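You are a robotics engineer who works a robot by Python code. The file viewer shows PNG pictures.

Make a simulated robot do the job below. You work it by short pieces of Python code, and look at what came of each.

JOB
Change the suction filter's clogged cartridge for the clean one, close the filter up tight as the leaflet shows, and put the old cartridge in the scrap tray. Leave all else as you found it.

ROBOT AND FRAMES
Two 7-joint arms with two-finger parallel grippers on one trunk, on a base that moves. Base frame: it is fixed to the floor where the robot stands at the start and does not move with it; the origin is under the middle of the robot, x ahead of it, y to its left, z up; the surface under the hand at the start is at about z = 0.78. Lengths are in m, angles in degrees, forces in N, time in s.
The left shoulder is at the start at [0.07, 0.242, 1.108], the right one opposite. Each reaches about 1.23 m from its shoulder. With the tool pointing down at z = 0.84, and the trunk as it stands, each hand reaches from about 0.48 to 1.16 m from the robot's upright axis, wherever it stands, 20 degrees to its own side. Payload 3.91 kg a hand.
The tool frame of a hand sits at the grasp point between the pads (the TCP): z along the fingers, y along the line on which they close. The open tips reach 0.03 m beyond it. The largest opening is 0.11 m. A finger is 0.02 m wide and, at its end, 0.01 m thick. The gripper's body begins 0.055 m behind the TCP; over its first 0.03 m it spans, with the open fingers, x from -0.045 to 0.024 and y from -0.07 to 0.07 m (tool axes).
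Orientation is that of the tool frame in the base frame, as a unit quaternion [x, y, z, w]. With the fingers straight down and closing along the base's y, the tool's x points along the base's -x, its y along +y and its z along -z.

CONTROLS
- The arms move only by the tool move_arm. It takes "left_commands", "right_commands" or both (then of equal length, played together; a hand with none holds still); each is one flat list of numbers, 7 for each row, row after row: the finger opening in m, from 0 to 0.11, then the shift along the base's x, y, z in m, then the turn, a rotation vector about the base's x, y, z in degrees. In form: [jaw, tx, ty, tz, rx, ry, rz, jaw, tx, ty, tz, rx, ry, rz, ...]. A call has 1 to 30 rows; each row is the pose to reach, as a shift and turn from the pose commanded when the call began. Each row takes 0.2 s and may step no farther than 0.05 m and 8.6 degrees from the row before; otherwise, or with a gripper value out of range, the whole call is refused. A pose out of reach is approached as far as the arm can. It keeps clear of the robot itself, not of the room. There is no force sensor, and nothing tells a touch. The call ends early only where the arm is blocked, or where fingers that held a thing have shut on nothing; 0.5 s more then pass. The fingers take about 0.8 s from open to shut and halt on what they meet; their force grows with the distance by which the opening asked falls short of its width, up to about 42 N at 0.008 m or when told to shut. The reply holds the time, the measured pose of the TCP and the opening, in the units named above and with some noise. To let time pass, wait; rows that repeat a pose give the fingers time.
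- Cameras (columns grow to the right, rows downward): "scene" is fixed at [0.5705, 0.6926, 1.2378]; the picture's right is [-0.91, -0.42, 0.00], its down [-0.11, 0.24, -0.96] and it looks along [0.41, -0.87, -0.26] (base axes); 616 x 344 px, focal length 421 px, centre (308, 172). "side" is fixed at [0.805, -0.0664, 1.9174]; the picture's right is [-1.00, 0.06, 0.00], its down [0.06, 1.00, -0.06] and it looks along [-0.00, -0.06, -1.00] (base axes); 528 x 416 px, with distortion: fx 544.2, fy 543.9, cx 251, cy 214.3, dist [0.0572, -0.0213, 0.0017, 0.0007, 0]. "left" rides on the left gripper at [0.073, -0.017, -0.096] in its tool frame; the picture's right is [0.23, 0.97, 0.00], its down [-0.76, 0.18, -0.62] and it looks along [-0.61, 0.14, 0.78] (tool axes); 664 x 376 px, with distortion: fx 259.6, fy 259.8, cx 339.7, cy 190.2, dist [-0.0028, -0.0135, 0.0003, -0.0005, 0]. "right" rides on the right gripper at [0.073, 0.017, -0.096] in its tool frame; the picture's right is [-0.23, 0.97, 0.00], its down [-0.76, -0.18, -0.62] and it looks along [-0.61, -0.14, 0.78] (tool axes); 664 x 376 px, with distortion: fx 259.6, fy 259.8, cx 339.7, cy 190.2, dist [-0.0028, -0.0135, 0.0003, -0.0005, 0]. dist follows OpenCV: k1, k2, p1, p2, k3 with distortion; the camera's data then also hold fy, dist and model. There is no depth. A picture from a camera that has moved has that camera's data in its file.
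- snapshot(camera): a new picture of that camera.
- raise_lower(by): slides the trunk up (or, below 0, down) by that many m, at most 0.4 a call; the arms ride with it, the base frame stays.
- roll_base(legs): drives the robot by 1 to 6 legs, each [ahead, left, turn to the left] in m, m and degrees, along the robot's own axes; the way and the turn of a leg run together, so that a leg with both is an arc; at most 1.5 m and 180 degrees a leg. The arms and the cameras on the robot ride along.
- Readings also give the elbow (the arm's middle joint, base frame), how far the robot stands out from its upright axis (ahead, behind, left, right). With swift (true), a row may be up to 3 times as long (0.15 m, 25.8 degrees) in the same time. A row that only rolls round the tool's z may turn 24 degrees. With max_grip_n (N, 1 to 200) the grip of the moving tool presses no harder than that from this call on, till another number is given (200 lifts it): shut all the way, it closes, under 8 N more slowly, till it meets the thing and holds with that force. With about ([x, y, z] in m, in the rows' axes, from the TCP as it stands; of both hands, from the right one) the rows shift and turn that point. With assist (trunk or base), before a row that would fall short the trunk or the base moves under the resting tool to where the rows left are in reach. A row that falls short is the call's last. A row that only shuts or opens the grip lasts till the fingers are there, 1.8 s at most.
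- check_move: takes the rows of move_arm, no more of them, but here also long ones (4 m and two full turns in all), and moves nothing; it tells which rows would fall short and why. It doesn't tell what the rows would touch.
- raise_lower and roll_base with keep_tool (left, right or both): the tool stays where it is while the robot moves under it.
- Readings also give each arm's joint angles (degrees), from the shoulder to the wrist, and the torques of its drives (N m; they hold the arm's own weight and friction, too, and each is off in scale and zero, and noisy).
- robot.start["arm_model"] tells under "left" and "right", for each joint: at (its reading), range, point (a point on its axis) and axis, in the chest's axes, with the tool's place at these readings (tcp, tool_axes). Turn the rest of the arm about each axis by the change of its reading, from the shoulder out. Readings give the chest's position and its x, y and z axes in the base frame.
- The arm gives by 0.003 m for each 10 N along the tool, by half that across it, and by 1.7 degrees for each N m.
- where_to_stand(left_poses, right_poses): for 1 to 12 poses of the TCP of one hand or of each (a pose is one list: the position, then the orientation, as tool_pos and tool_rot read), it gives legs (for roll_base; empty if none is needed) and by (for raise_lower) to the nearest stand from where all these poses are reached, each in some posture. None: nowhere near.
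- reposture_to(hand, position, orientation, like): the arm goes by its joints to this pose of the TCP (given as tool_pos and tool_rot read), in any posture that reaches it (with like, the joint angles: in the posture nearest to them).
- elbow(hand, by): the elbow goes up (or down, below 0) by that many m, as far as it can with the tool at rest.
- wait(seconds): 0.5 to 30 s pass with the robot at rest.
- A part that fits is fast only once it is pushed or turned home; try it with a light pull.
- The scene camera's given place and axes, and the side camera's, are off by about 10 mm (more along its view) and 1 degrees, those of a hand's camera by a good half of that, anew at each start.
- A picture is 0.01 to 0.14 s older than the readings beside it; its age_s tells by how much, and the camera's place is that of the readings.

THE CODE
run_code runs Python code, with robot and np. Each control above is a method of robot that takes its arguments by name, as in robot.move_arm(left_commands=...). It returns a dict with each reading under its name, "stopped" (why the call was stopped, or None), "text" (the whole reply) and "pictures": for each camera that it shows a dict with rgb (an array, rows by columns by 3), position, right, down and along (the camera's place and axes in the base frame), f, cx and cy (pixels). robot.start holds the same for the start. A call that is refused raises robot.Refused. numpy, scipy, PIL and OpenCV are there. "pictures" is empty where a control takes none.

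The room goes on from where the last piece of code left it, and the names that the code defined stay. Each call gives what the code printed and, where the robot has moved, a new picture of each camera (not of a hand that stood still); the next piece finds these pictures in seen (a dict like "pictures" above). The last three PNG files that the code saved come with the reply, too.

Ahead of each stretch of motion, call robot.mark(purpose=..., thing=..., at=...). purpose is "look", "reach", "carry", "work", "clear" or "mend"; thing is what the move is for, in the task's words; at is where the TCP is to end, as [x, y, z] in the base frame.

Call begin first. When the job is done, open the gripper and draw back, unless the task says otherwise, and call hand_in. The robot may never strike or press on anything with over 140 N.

Request:
begin()

```text
The code runs in /workdir/runs/start0.
clock: 0.0
left_tool_pos: [0.8799, 0.2123, 1.2706]
left_tool_rot: [0.0, 1.0, 0.001, 0.0]
left_grip_width: 0.1099
left_joint angles: [106.1, 32.7, -75.5, 74.1, -82.8, 115.4, -135.2]
left_joint torques: [74.32, -5.02, 9.05, -1.34, 0.1, 0.05, -0.21]
left_elbow: [0.5212, 0.5045, 1.2513]
right_tool_pos: [0.6424, -0.3659, 1.1969]
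right_tool_rot: [0.0, 1.0, 0.0, -0.001]
right_grip_width: 0.1098
right_joint angles: [99.9, 62.6, -68.7, 112.5, -73.5, 115.3, -125.6]
right_joint torques: [47.01, -4.78, 20.41, -3.83, 0.08, -0.27, 0.19]
right_elbow: [0.3423, -0.7075, 1.1675]
trunk travel left (down, up): [-0.553, 0.387]
robot x, y, heading: [-0.0028, 0.0017, -0.1]
stands out: [0.948, 0.27, 0.596, 0.801]
chest position: [0.0115, -0.0016, 1.1066]
chest axes: [[1.0, 0.0, -0.0098], [0.0, 1.0, 0.0015], [0.0098, -0.0015, 1.0]]
at 0 s; pictures: scene, right, left, side
```

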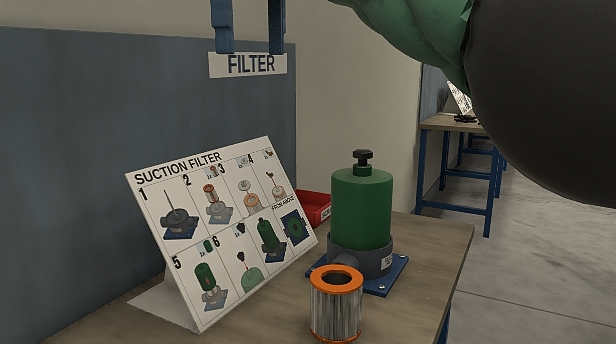

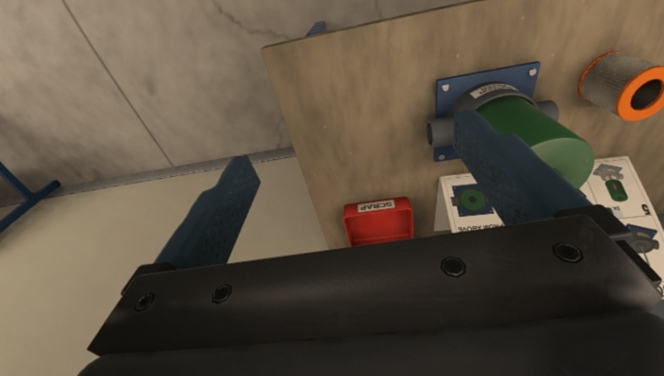

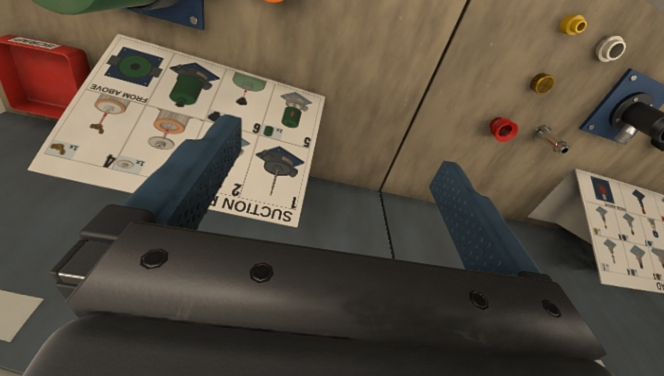

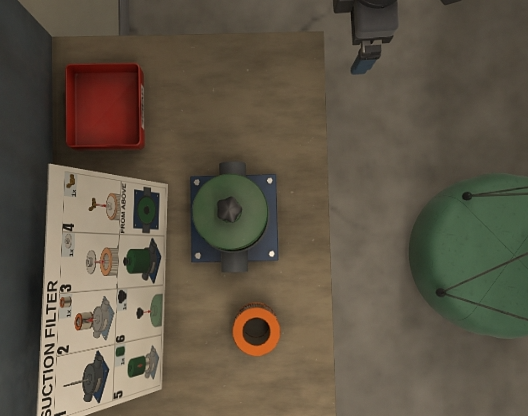

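```python
from PIL import Image
import cv2, os
print(robot.start.keys())
P=robot.start['pictures']
for k,v in P.items():
    print(k,{a:b for a,b in v.items() if a!='rgb'})
def crop(p,box,s,name):
    im=Image.fromarray(p['rgb'] if isinstance(p,dict) else p).crop(box)
    im=im.resize((int(im.width*s),int(im.height*s)),Image.LANCZOS); im.save(name)
crop(P['scene'],(115,125,335,340),5,'a.png')
crop(P['left'],(15,20,335,240),4,'b.png')
Image.open('b.png').rotate(180).save('b.png')
crop(P['side'],(30,155,180,416),5,'c.png')
Image.open('c.png').rotate(-90,expand=True).save('c.png')
print(robot.start['arm_model'])
```

```text
dict_keys(['stopped', 'text', 'clock', 'left_tool_pos', 'left_tool_rot', 'left_grip_width', 'left_joint angles', 'left_joint torques', 'left_elbow', 'right_tool_pos', 'right_tool_rot', 'right_grip_width', 'right_joint angles', 'right_joint torques', 'right_elbow', 'trunk travel left (down, up)', 'robot x, y, heading', 'stands out', 'chest position', 'chest axes', 'pictures', 'arm_model'])
scene {'position': array([0.5705, 0.6926, 1.2378]), 'right': array([-0.9065, -0.4222,  0.    ]), 'down': array([-0.1108,  0.238 , -0.9649]), 'along': array([ 0.4074, -0.8747, -0.2626]), 'f': 421.0, 'cx': 308.0, 'cy': 172.0, 'age_s': 0.048}
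right {'position': array([ 0.5702, -0.3489,  1.2935]), 'right': array([2.279e-01, 9.737e-01, 7.000e-04]), 'down': array([ 0.7614, -0.1786,  0.6232]), 'along': array([ 0.607 , -0.1415, -0.7821]), 'f': 259.6, 'cx': 339.7, 'cy': 190.2, 'fy': 259.8, 'dist': array([-0.0028, -0.0135,  0.0003, -0.0005,  0.    ]), 'model': 'radial', 'age_s': 0.039}
left {'position': array([0.8085, 0.1944, 1.3671]), 'right': array([-0.2285,  0.9735,  0.0022]), 'down': array([0.7618, 0.1774, 0.6231]), 'along': array([ 0.6062,  0.1441, -0.7822]), 'f': 259.6, 'cx': 339.7, 'cy': 190.2, 'fy': 259.8, 'dist': array([-0.0028, -0.0135,  0.0003, -0.0005,  0.    ]), 'model': 'radial', 'age_s': 0.051}
side {'position': array([ 0.805 , -0.0664,  1.9174]), 'right': array([-0.9981,  0.0609,  0.    ]), 'down': array([ 0.0608,  0.9962, -0.0624]), 'along': array([-0.0038, -0.0623, -0.998 ]), 'f': 544.2, 'cx': 251.0, 'cy': 214.3, 'fy': 543.9, 'dist': array([ 0.0572, -0.0213,  0.0017,  0.0007,  0.    ]), 'model': 'radial', 'age_s': 0.036}
{'left': {'at': [106.11, 32.67, -75.5, 74.11, -82.81, 115.4, -135.21], 'range': [[-66.0, 170.0], [-23.0, 147.0], [-147.0, 147.0], [2.0, 144.0], [-164.0, 164.0], [-115.0, 115.0], [-172.0, 172.0]], 'point': [[0.0591, 0.1576, 0.0011], [0.0591, 0.2442, 0.001], [0.19, 0.3319, 0.04], [0.5111, 0.5061, 0.1456], [0.6367, 0.4322, 0.2208], [0.8517, 0.2165, 0.3709], [0.8527, 0.2164, 0.3159]], 'axis': [[0.0, -1.0, 0.0015], [-0.2869, 0.0015, 0.958], [-0.8064, -0.5402, -0.2406], [0.4072, -0.2122, -0.8883], [-0.6332, 0.6353, -0.442], [0.704, 0.7101, 0.0122], [-0.0189, 0.0016, 0.9998]], 'slides': [False, False, False, False, False, False, False], 'tcp': [0.8553, 0.2162, 0.1809], 'tool_axes': [[-0.9998, -0.0005, -0.0189], [-0.0005, 1.0, -0.0016], [0.0189, -0.0016, -0.9998]]}, 'right': {'at': [99.89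, 62.64, -68.71, 112.49, -73.48, 115.32, -125.6], 'range': [[-66.0, 170.0], [-23.0, 147.0], [-147.0, 147.0], [2.0, 144.0], [-164.0, 164.0], [-115.0, 115.0], [-172.0, 172.0]], 'point': [[0.0591, -0.1542, 0.0016], [0.0591, -0.2408, 0.0017], [0.1324, -0.3849, 0.0155], [0.3313, -0.7051, 0.0663], [0.4402, -0.6119, 0.146], [0.6161, -0.362, 0.2938], [0.6172, -0.3621, 0.2388]], 'axis': [[0.0, -1.0, 0.0015], [0.1813, -0.0015, -0.9834], [0.452, -0.888, 0.0847], [-0.486, -0.1655, 0.8581], [0.5182, 0.7361, 0.4355], [-0.8129, 0.5822, -0.0168], [0.0187, -0.0027, -0.9998]], 'slides': [False, False, False, False, False, False, False], 'tcp': [0.6197, -0.3625, 0.1038], 'tool_axes': [[-0.9998, 0.0001, -0.0187], [0.0001, 1.0, -0.0027], [0.0187, -0.0027, -0.9998]]}}
at 0 s; pictures: a.png, b.png, c.png
```

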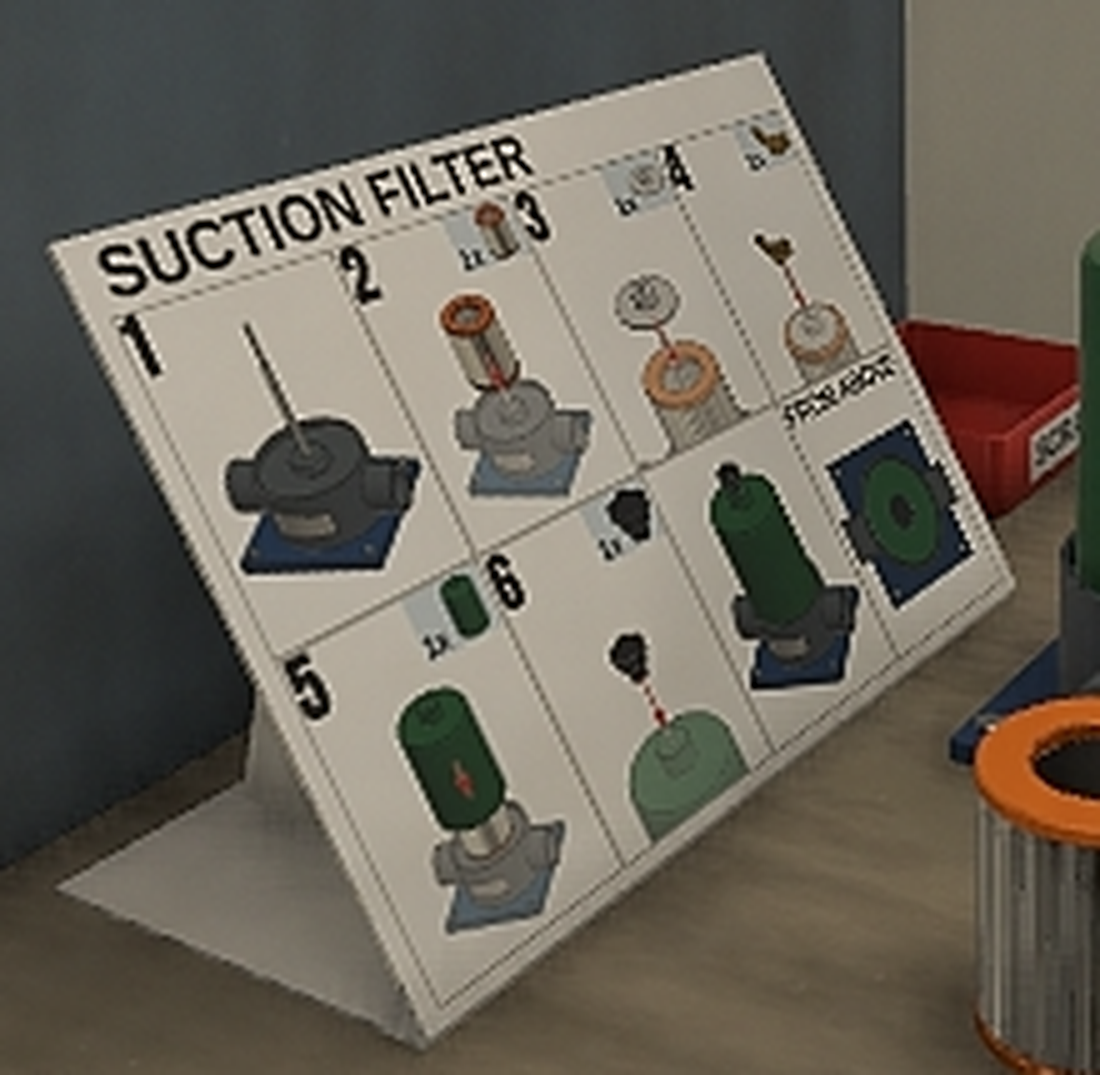

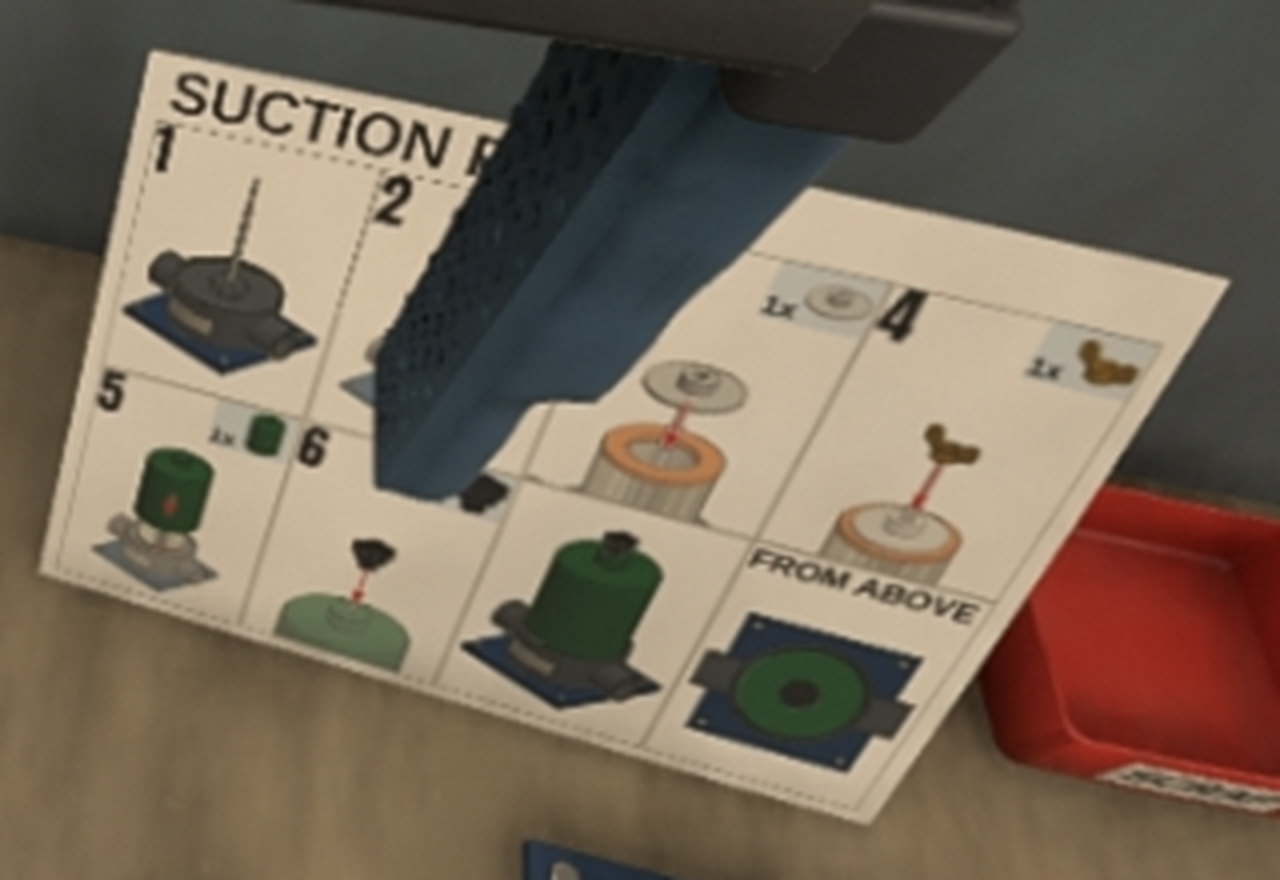

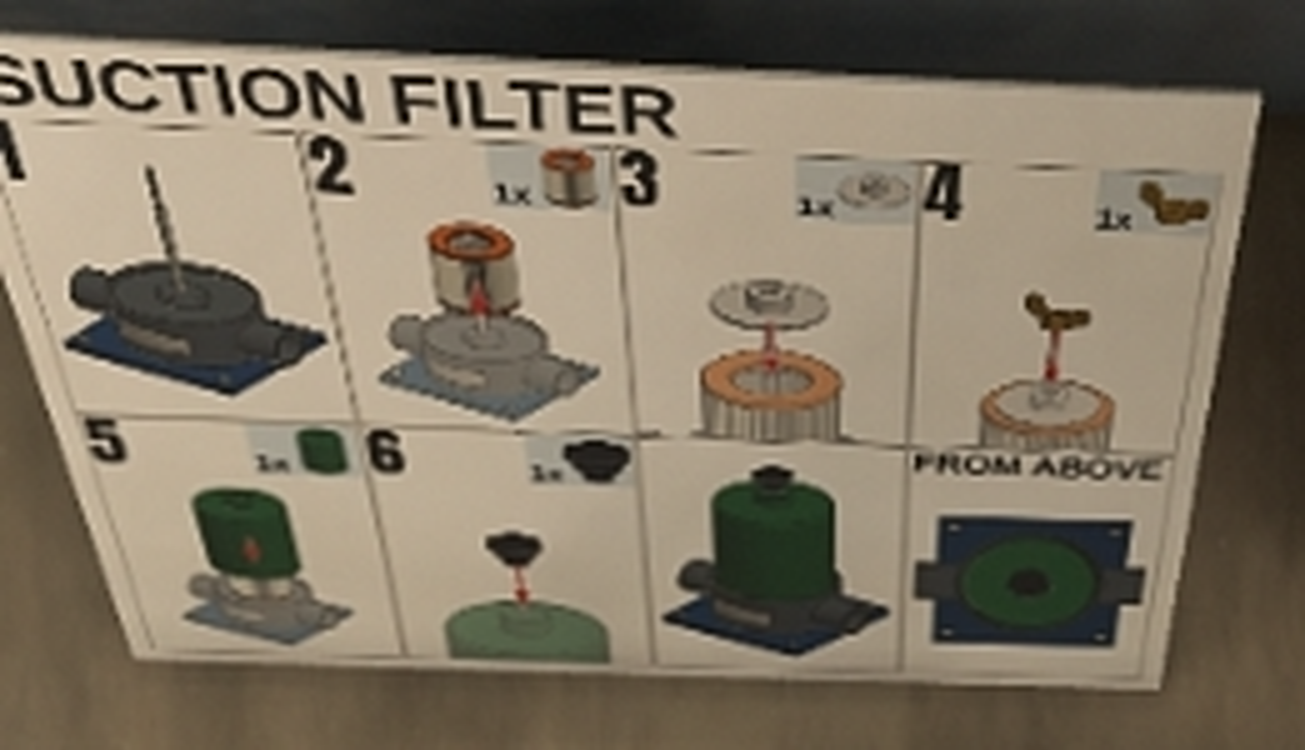

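```python
def avg(cam,n=6):
    ps=[robot.snapshot(camera=cam)['pictures'][cam] for i in range(n)]
    p=dict(ps[-1]); p['rgb']=np.clip(np.mean([q['rgb'].astype(float) for q in ps],0),0,255).astype(np.uint8)
    for k in ['position','right','down','along']:
        p[k]=np.mean([q[k] for q in ps],0)
    return p
from PIL import ImageDraw
def gcrop(p,box,s,name,step=10,gam=1.0,pts=None):
    a=p['rgb'] if isinstance(p,dict) else p
    a=(255*(a/255.)**gam).astype(np.uint8)
    im=Image.fromarray(a).crop(box)
    im=im.resize((int(im.width*s),int(im.height*s)),Image.BICUBIC)
    d=ImageDraw.Draw(im)
    for x in range((box[0]//step+1)*step,box[2],step):
        X=(x-box[0]+.5)*s; d.line([(X,0),(X,8)],fill=(255,255,0)); d.text((X-8,10),str(x),fill=(255,255,0))
    for y in range((box[1]//step+1)*step,box[3],step):
        Y=(y-box[1]+.5)*s; d.line([(0,Y),(8,Y)],fill=(255,255,0)); d.text((10,Y-5),str(y),fill=(255,255,0))
        for x in range((box[0]//step+1)*step,box[2],step):
            X=(x-box[0]+.5)*s; d.point([(X,Y),(X+1,Y),(X,Y+1),(X+1,Y+1)],fill=(255,255,0))
    if pts is not None:
        for u,v in pts:
            X=(u-box[0]+.5)*s;Y=(v-box[1]+.5)*s
            d.ellipse([X-1,Y-1,X+1,Y+1],fill=(0,255,255))
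    im.save(name)
S0=avg('scene');D0=avg('side');R0=avg('right');L0=avg('left')
gcrop(S0,(290,135,420,344),6,'a.png',gam=0.7)
gcrop(D0,(180,150,300,370),6,'b.png',gam=0.7)
gcrop(R0,(410,35,664,200),5,'c.png',gam=0.7)
```

```text
at 0 s; pictures: a.png, b.png, c.png
```

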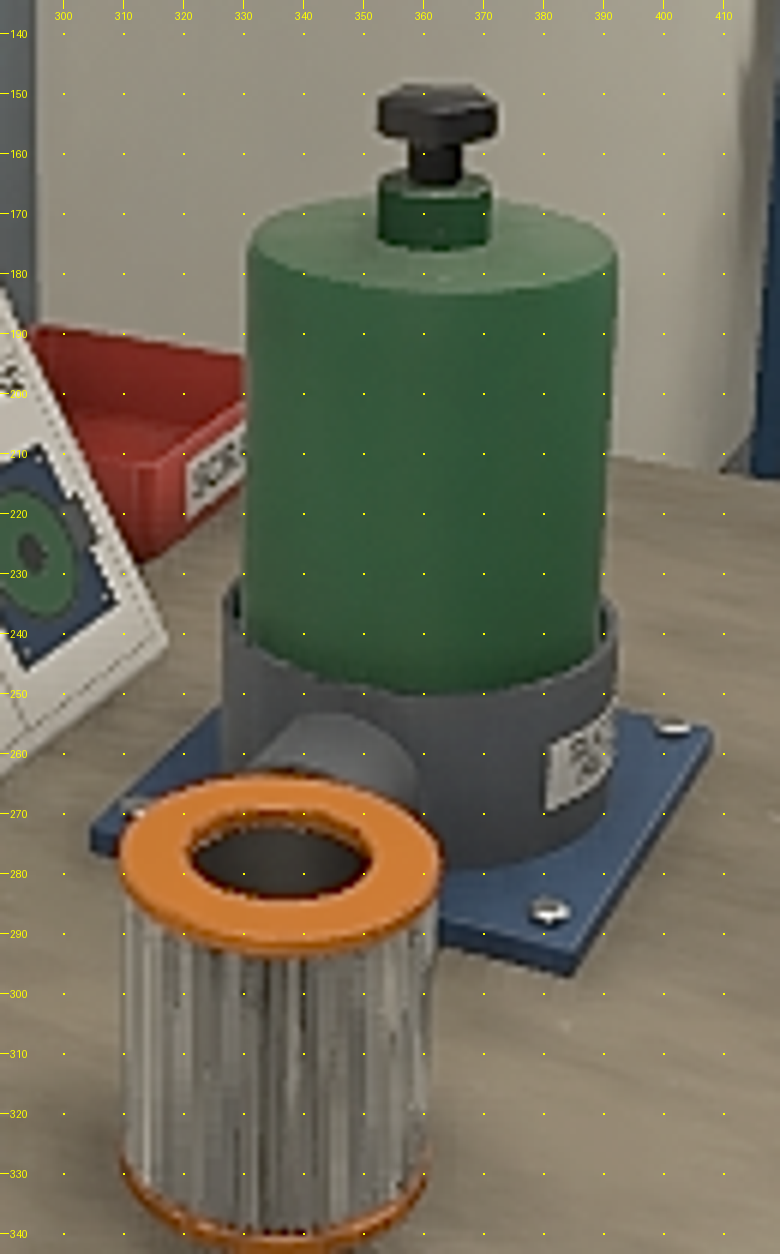

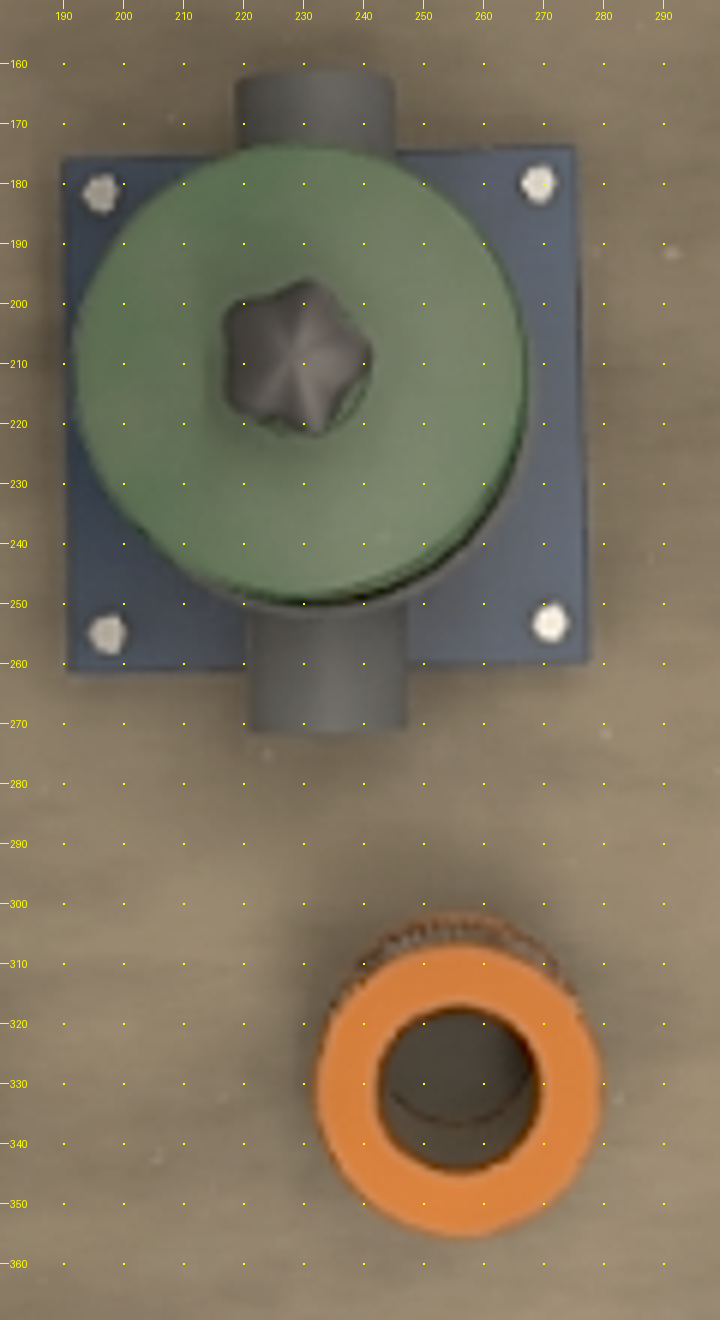

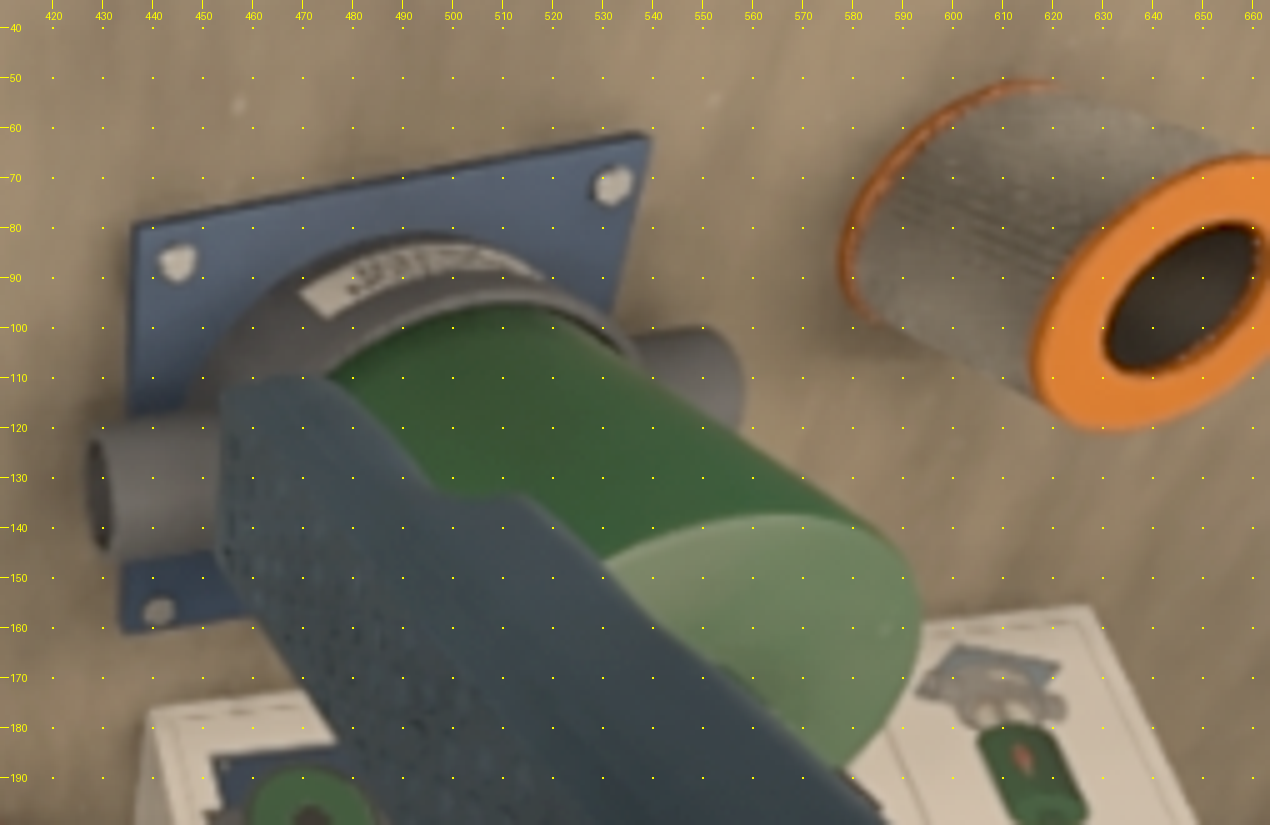

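```python
from scipy.spatial.transform import Rotation as Rot
from scipy.optimize import least_squares
np.set_printoptions(precision=4,suppress=True,linewidth=160)
def KD(p):
    return np.array([[p['f'],0,p['cx']],[0,p.get('fy',p['f']),p['cy']],[0,0,1.]]), np.array(p.get('dist',np.zeros(5)),float)
def Rm(p):
    M=np.array([p['right'],p['down'],p['along']],float).T
    U,_,Vt=np.linalg.svd(M); return U@Vt
def ray(p,u,v):
    K,D=KD(p); x=cv2.undistortPoints(np.array([[[u,v]]],float),K,D)[0,0]
    d=Rm(p)@np.array([x[0],x[1],1]); return np.array(p['position'],float),d/np.linalg.norm(d)
def proj(p,X):
    K,D=KD(p); X=np.atleast_2d(np.array(X,float)); Xc=(X-p['position'])@Rm(p)
    return cv2.projectPoints(Xc,np.zeros(3),np.zeros(3),K,D)[0][:,0]
def onz(p,u,v,z):
    o,d=ray(p,u,v); return o+d*(z-o[2])/d[2]
def tri(obs):
    A=np.zeros((3,3));b=np.zeros(3)
    for p,u,v in obs:
        o,d=ray(p,u,v);M=np.eye(3)-np.outer(d,d);A+=M;b+=M@o
    X=np.linalg.solve(A,b)
    return X,[np.round(proj(p,X)[0]-[u,v],1) for p,u,v in obs]
print('knob top',tri([(S0,362.3,150),(D0,228.5,209)]))
print('bowl top',tri([(S0,361.5,175),(D0,229.3,211)]))
print('cart top',tri([(S0,336.2,276.7),(D0,255.8,331)]))
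print('bolt --',tri([(S0,401.7,255.7),(D0,269.2,180),(R0,445,87)]))
print('bolt -+',tri([(S0,381,286),(D0,271,253),(R0,532.3,71.5)]))
print('bolt +-',tri([(D0,196.2,181.5),(R0,441.3,157)]))
print('bolt ++',tri([(D0,197.3,255),(S0,312.5,268.7)]))
print('table corner',tri([(D0,324,32),(S0,475,225.5),(R0,262,49)]))
gcrop(L0,(0,0,320,130),4,'a.png',gam=0.7)
gcrop(D0,(30,10,350,200),4,'b.png',gam=0.7)
gcrop(R0,(240,10,460,260),4,'c.png',gam=0.7)
```

```text
knob top (array([ 0.8337, -0.1321,  1.0518]), [array([-1.7, -0.1]), array([ 2.1, -0.8])])
bowl top (array([ 0.8341, -0.1328,  0.9975]), [array([-1.8, -0.1]), array([ 2.1, -0.8])])
cart top (array([0.8025, 0.088 , 0.8773]), [array([-1.8, -0.2]), array([ 1.5, -0.7])])
bolt -- (array([ 0.7552, -0.1992,  0.8014]), [array([-2.9, -2. ]), array([2. , 2.5]), array([-3.3, -1.6])])
bolt -+ (array([ 0.7612, -0.0485,  0.803 ]), [array([-2.8, -2.7]), array([2. , 2.8]), array([-4.1, -1.5])])
bolt +- (array([ 0.9058, -0.2057,  0.8146]), [array([1.2, 1.5]), array([-1.4,  1.3])])
bolt ++ (array([ 0.9134, -0.0605,  0.7952]), [array([ 1.2, -0.6]), array([-1.2, -0.1])])
table corner (array([ 0.62  , -0.5087,  0.7814]), [array([1.4, 3.1]), array([-3.5, -0.8]), array([-4.9, -3.1])])
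at 0 s; pictures: a.png, b.png, c.png
```

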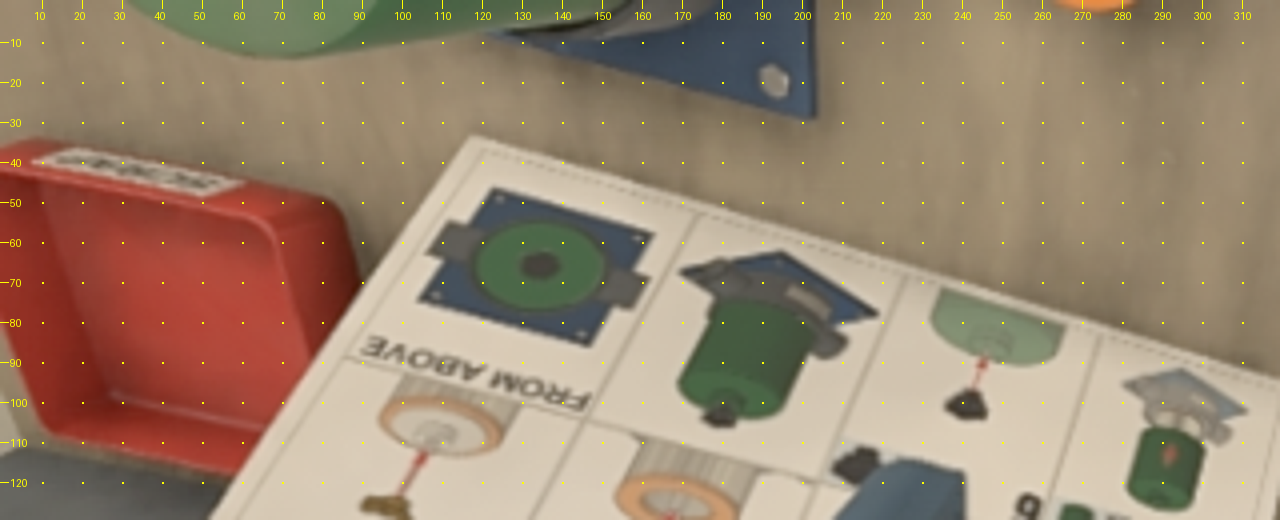

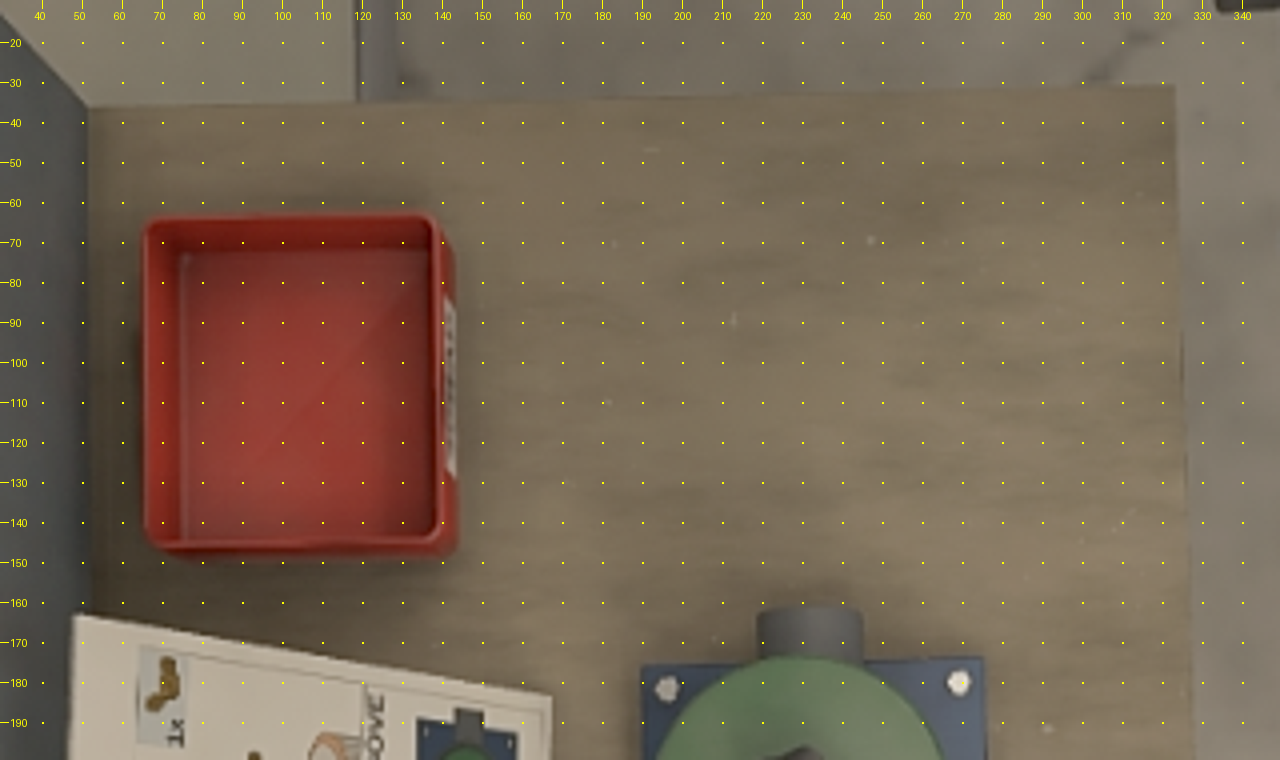

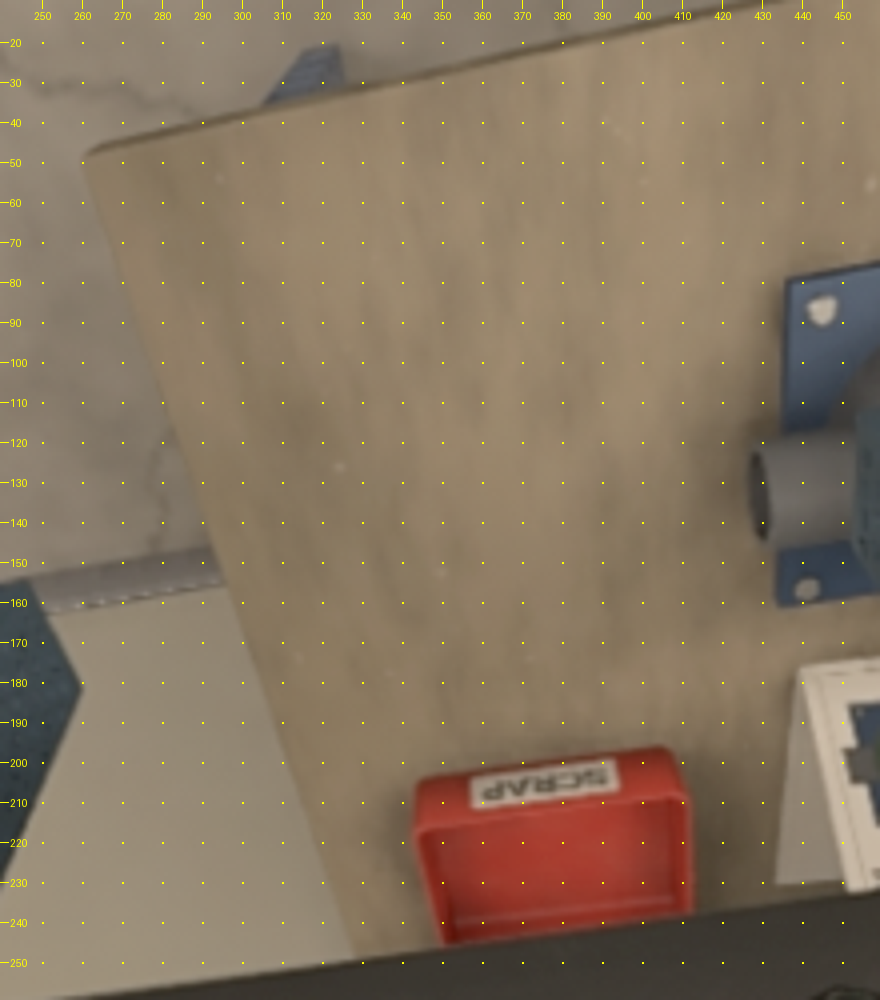

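```python
r=robot.snapshot(camera='right'); print(r['text']); print(r.keys())
rs=[robot.snapshot(camera='right') for i in range(8)]
try:
    print(np.array([r['right_tool_pos'] for r in rs])); print(np.array([r['right_tool_rot'] for r in rs]))
except Exception as e: print(e)
print(np.array([r['pictures']['right']['position'] for r in rs]))
print(robot.check_move(right_commands=[0.11,0.19,0.234,-0.13,0,0,0, 0.11,0.19,0.234,0.08,0,0,0])['text'])
print(robot.check_move(right_commands=[0.11,0.1,0.1,-0.03,0,0,-90, 0.11,0.19,0.234,-0.08,0,0,-180, 0.11,0.19,0.234,-0.13,0,0,-270])['text'])
gcrop(R0,(100,90,664,376),2.4,'a.png',step=20,gam=0.6)
gcrop(S0,(195,0,305,85),9,'b.png',gam=0.6)
gcrop(D0,(320,0,420,85),9,'c.png',gam=0.6)
```

```text
taken
dict_keys(['stopped', 'text', 'taken', 'pictures'])
'right_tool_pos'
[[ 0.5702 -0.3489  1.2935]
 [ 0.5702 -0.3489  1.2935]
 [ 0.5702 -0.3489  1.2935]
 [ 0.5702 -0.3489  1.2935]
 [ 0.5702 -0.3489  1.2935]
 [ 0.5702 -0.3489  1.2935]
 [ 0.5702 -0.3489  1.2935]
 [ 0.5702 -0.3489  1.2935]]
every row is in reach
every row is in reach
at 0 s; pictures: scene, side, a.png, b.png, c.png
```

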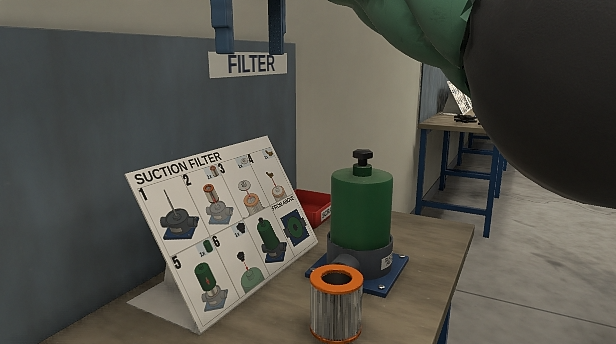

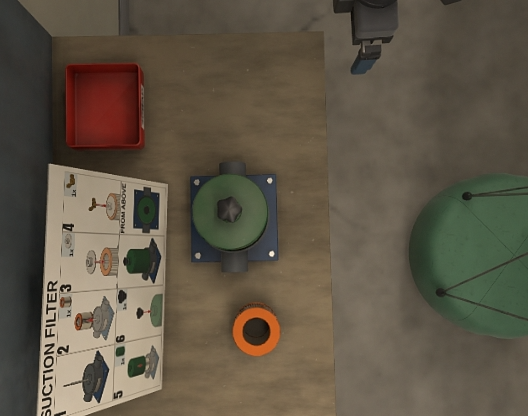

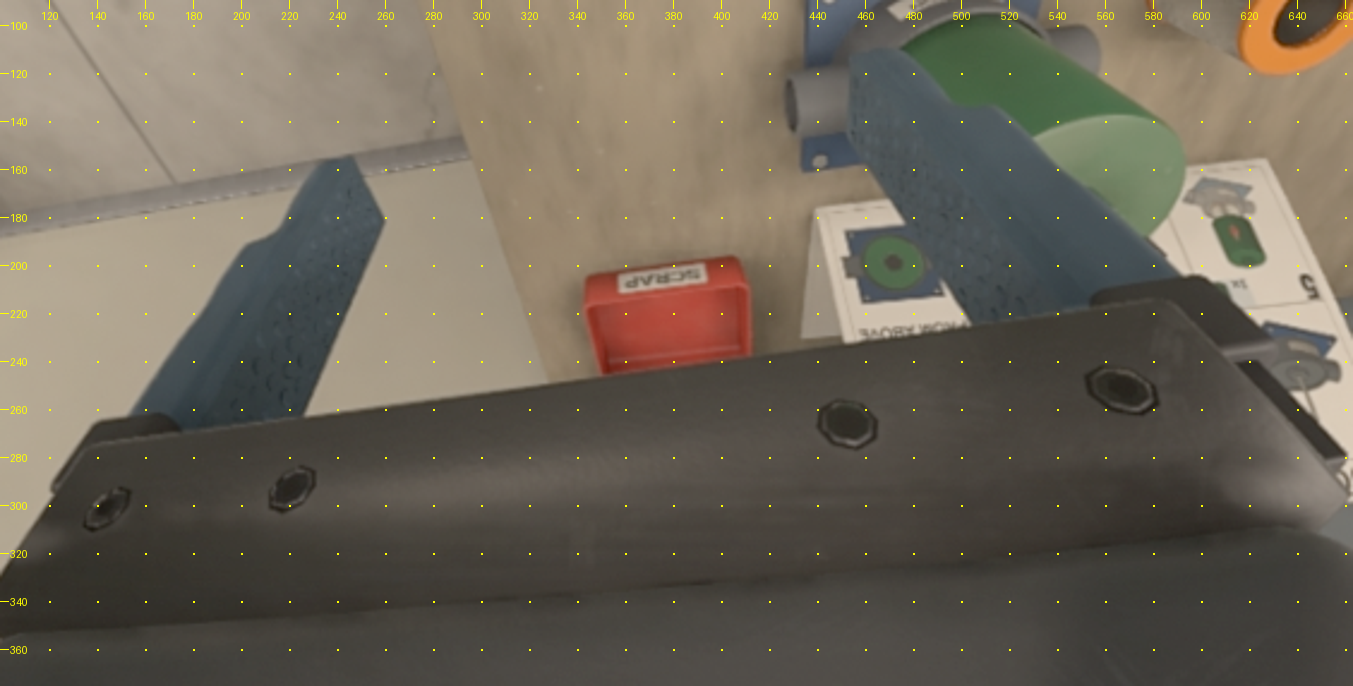

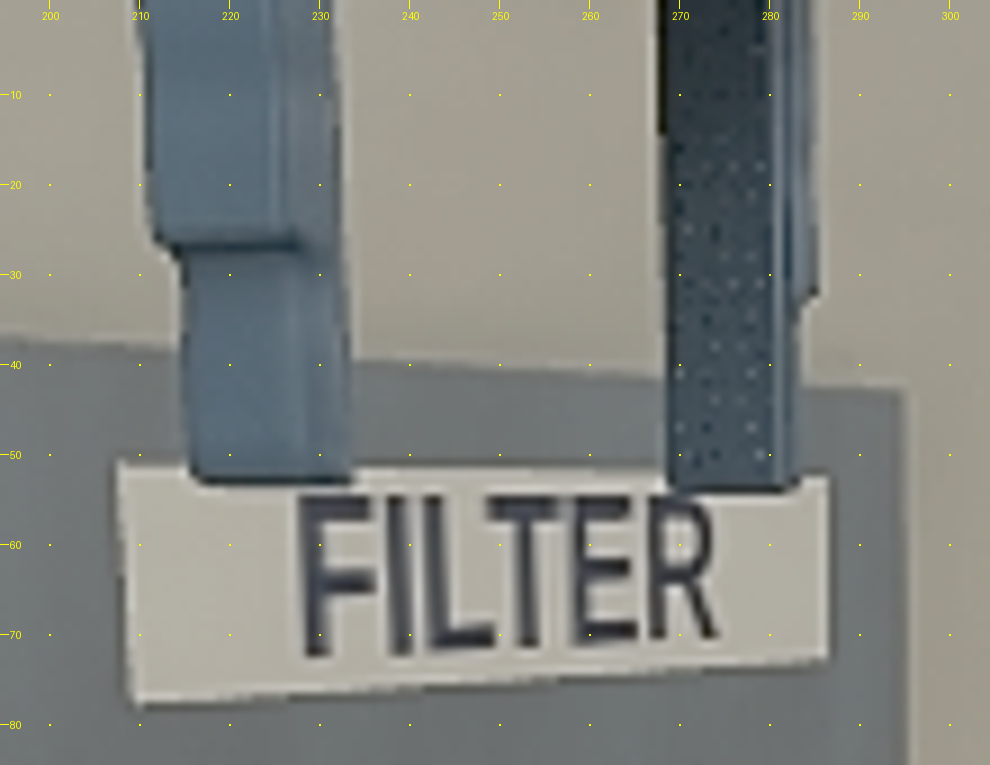

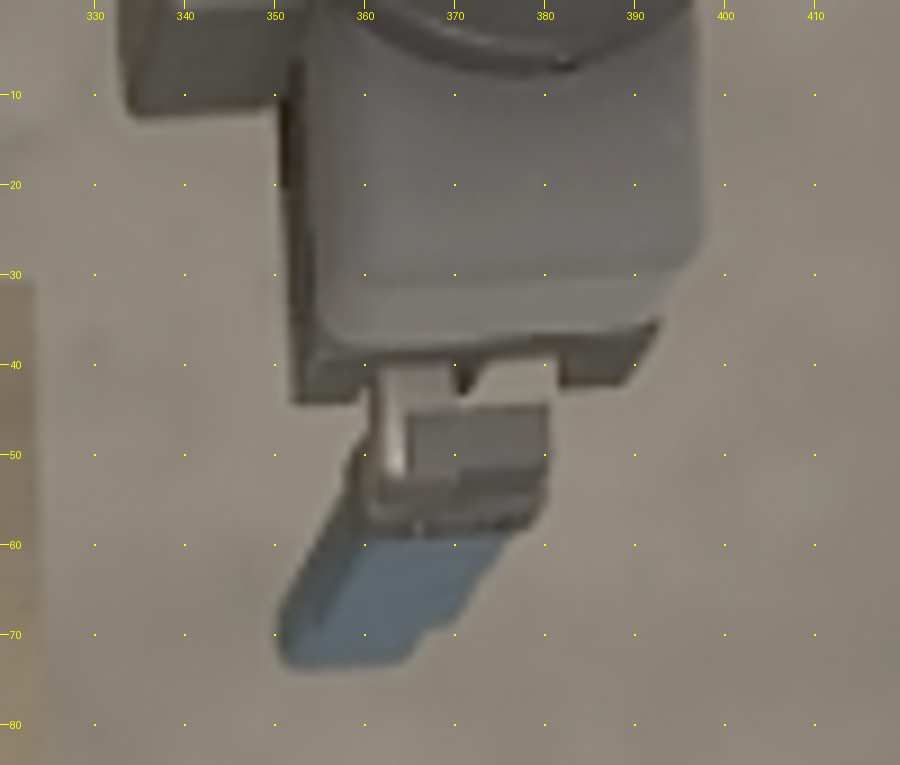

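```python
RD=Rot.from_quat([0,1,0,0])
def Rz(a): return Rot.from_euler('z',a,degrees=True)
def RY(yaw,tilt=0):
    # tilt about tool y
    return Rz(yaw)*RD*Rot.from_euler('y',tilt,degrees=True)
class St: pass
C=St(); C.p=np.array(robot.start['right_tool_pos']); C.R=Rot.from_quat(robot.start['right_tool_rot']); C.j=0.11; C.yaw=0; C.tilt=0; C.last=robot.start
LOG=[]
def yawof(R):
    y=R.apply([0,1,0]); return np.degrees(np.arctan2(y[1],y[0]))-90
def rep(r):
    C.last=r; p=np.array(r['right_tool_pos']); R=Rot.from_quat(r['right_tool_rot'])
    LOG.append(r)
    print('t',r['clock'],'stop',r['stopped'],'p',p,'err mm',np.round((p-C.p)*1e3,1),'rot err',np.round((R*C.R.inv()).as_rotvec(degrees=True),2),'jaw',r['right_grip_width'],'\n   q',r['right_joint angles'],'tau',r['right_joint torques'])
def send(poses,quiet=False,**kw):
    # poses: list of (jaw,p,yaw,tilt)
    r=None
    for i in range(0,len(poses),30):
        ch=poses[i:i+30]; rows=[]
        for j,p,yaw,tilt in ch:
            rows+= [float(j)]+list(map(float,np.array(p)-C.p))+list(map(float,(RY(yaw,tilt)*C.R.inv()).as_rotvec(degrees=True)))
        r=robot.move_arm(right_commands=rows,**kw)
        j,p,yaw,tilt=ch[-1]; C.p=np.array(p,float);C.R=RY(yaw,tilt);C.j=j;C.yaw=yaw;C.tilt=tilt
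        if r['stopped']:
            print(r['text']); break
    if quiet: C.last=r; LOG.append(r)
    else: rep(r)
    return r
def seg(a,b,ds=0.03,da=8,n=None,ease=False):
    j0,p0,y0,t0=a;j1,p1,y1,t1=b;p0=np.array(p0,float);p1=np.array(p1,float)
    if n is None: n=max(1,int(np.ceil(max(np.linalg.norm(p1-p0)/ds,np.hypot(y1-y0,t1-t0)/da)*(1.5 if ease else 1))))
    out=[]
    for k in range(1,n+1):
        s=k/n
        if ease: s=s*s*(3-2*s)
        out.append((j0+(j1-j0)*s,p0+(p1-p0)*s,y0+(y1-y0)*s,t0+(t1-t0)*s))
    return out
def cur(): return (C.j,C.p.copy(),C.yaw,C.tilt)
VIEWS={}
def view(name,n=4):
    p=avg('right',n); p['tp']=np.array(C.last['right_tool_pos']); p['tR']=Rot.from_quat(C.last['right_tool_rot']); p['jaw']=C.last['right_grip_width']; p['cp']=C.p.copy(); p['cR']=C.R
    VIEWS[name]=p; return p
R0=view('v0')
robot.mark(purpose='reach',thing="filter's knob",at=[0.834,-0.132,1.06])
r=robot.raise_lower(by=0.2,keep_tool='right'); rep(r); print(r['text'])
```

```text
t 3.5 stop None p [ 0.6428 -0.3666  1.1962] err mm [ 0.4 -0.7 -0.7] rot err [ 0.11  0.   -0.  ] jaw 0.1098 
   q [86.2, 68.3, -75.2, 120.8, -85.8, 100.2, -127.3] tau [44.35, 3.25, 22.59, -0.89, 0.16, -0.17, 0.19]
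clock: 3.5
left_tool_pos: [0.8802, 0.2129, 1.4693]
left_tool_rot: [0.0, 1.0, 0.002, -0.001]
left_grip_width: 0.1099
left_joint angles: [106.2, 32.8, -75.5, 74.4, -82.7, 115.5, -135.1]
left_joint torques: [74.61, -5.14, 9.12, -1.89, 0.19, 0.22, -0.3]
left_elbow: [0.5258, 0.5034, 1.4472]
right_tool_pos: [0.6428, -0.3666, 1.1962]
right_tool_rot: [0.0, 1.0, 0.001, -0.001]
right_grip_width: 0.1098
right_joint angles: [86.2, 68.3, -75.2, 120.8, -85.8, 100.2, -127.3]
right_joint torques: [44.35, 3.25, 22.59, -0.89, 0.16, -0.17, 0.19]
right_elbow: [0.3027, -0.7325, 1.3006]
trunk travel left (down, up): [-0.753, 0.187]
robot x, y, heading: [-0.0028, 0.0017, -0.1]
stands out: [0.948, 0.27, 0.597, 0.822]
chest position: [0.0119, -0.0037, 1.3053]
chest axes: [[1.0, 0.0, -0.0096], [0.0, 1.0, 0.0017], [0.0096, -0.0017, 1.0]]
at 4 s; pictures: scene, left, side
```

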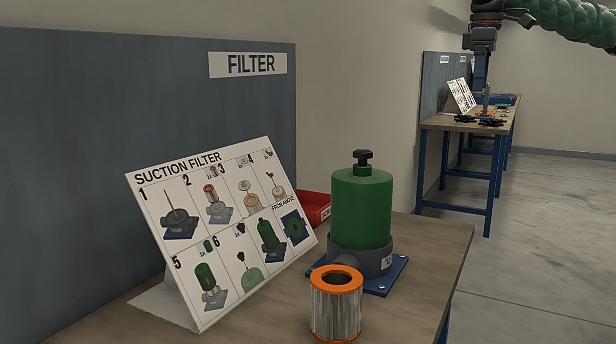

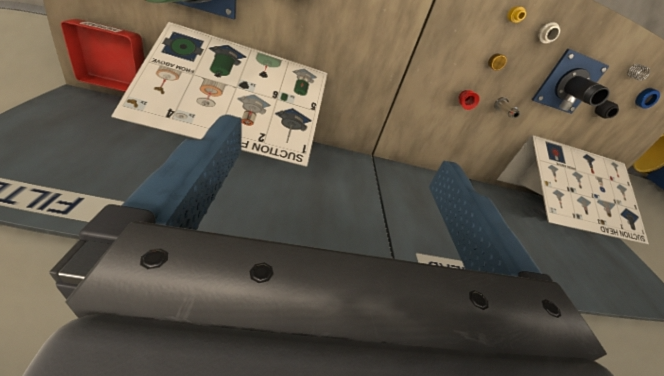

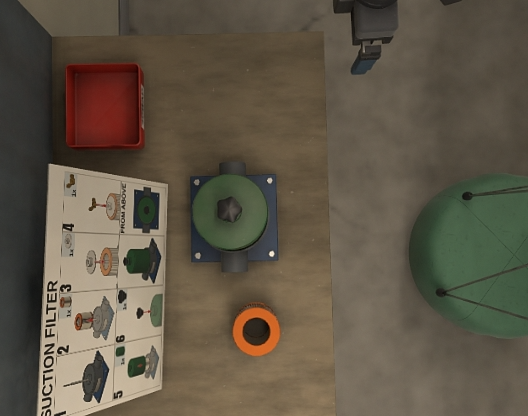

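```python
C.p=np.array([0.6426,-0.3663,1.1965]); C.R=RY(0)
S1=avg('scene'); D1=avg('side')
send(seg(cur(),(0.095,[0.815,-0.150,1.170],-90,0),da=8.3))
V1=view('v1'); S_v1=avg('scene')
send(seg(cur(),(0.08,[0.834,-0.132,1.135],-180,0),da=8.3))
V2=view('v2'); S_v2=avg('scene')
gcrop(V1,(0,0,664,376),2,'a.png',step=20,gam=0.7)
gcrop(V2,(0,0,664,376),2,'b.png',step=20,gam=0.7)
```

```text
t 6.8 stop None p [ 0.817  -0.1488  1.171 ] err mm [2.  1.2 1. ] rot err [-0.    0.16 -0.  ] jaw 0.0949 
   q [87.1, 38.6, -79.2, 97.9, -91.4, 99.0, -31.3] tau [68.09, 2.75, 24.58, 0.42, 0.01, -0.22, 0.11]
t 9.4 stop None p [ 0.8328 -0.1313  1.1369] err mm [-1.2  0.7  1.9] rot err [ 0.11 -0.11 -0.11] jaw 0.0808 
   q [84.8, 36.2, -79.4, 95.2, -94.0, 97.4, 58.4] tau [69.75, 2.27, 24.51, 1.58, 0.02, -0.2, 0.01]
at 9 s; pictures: scene, right, side, a.png, b.png
```

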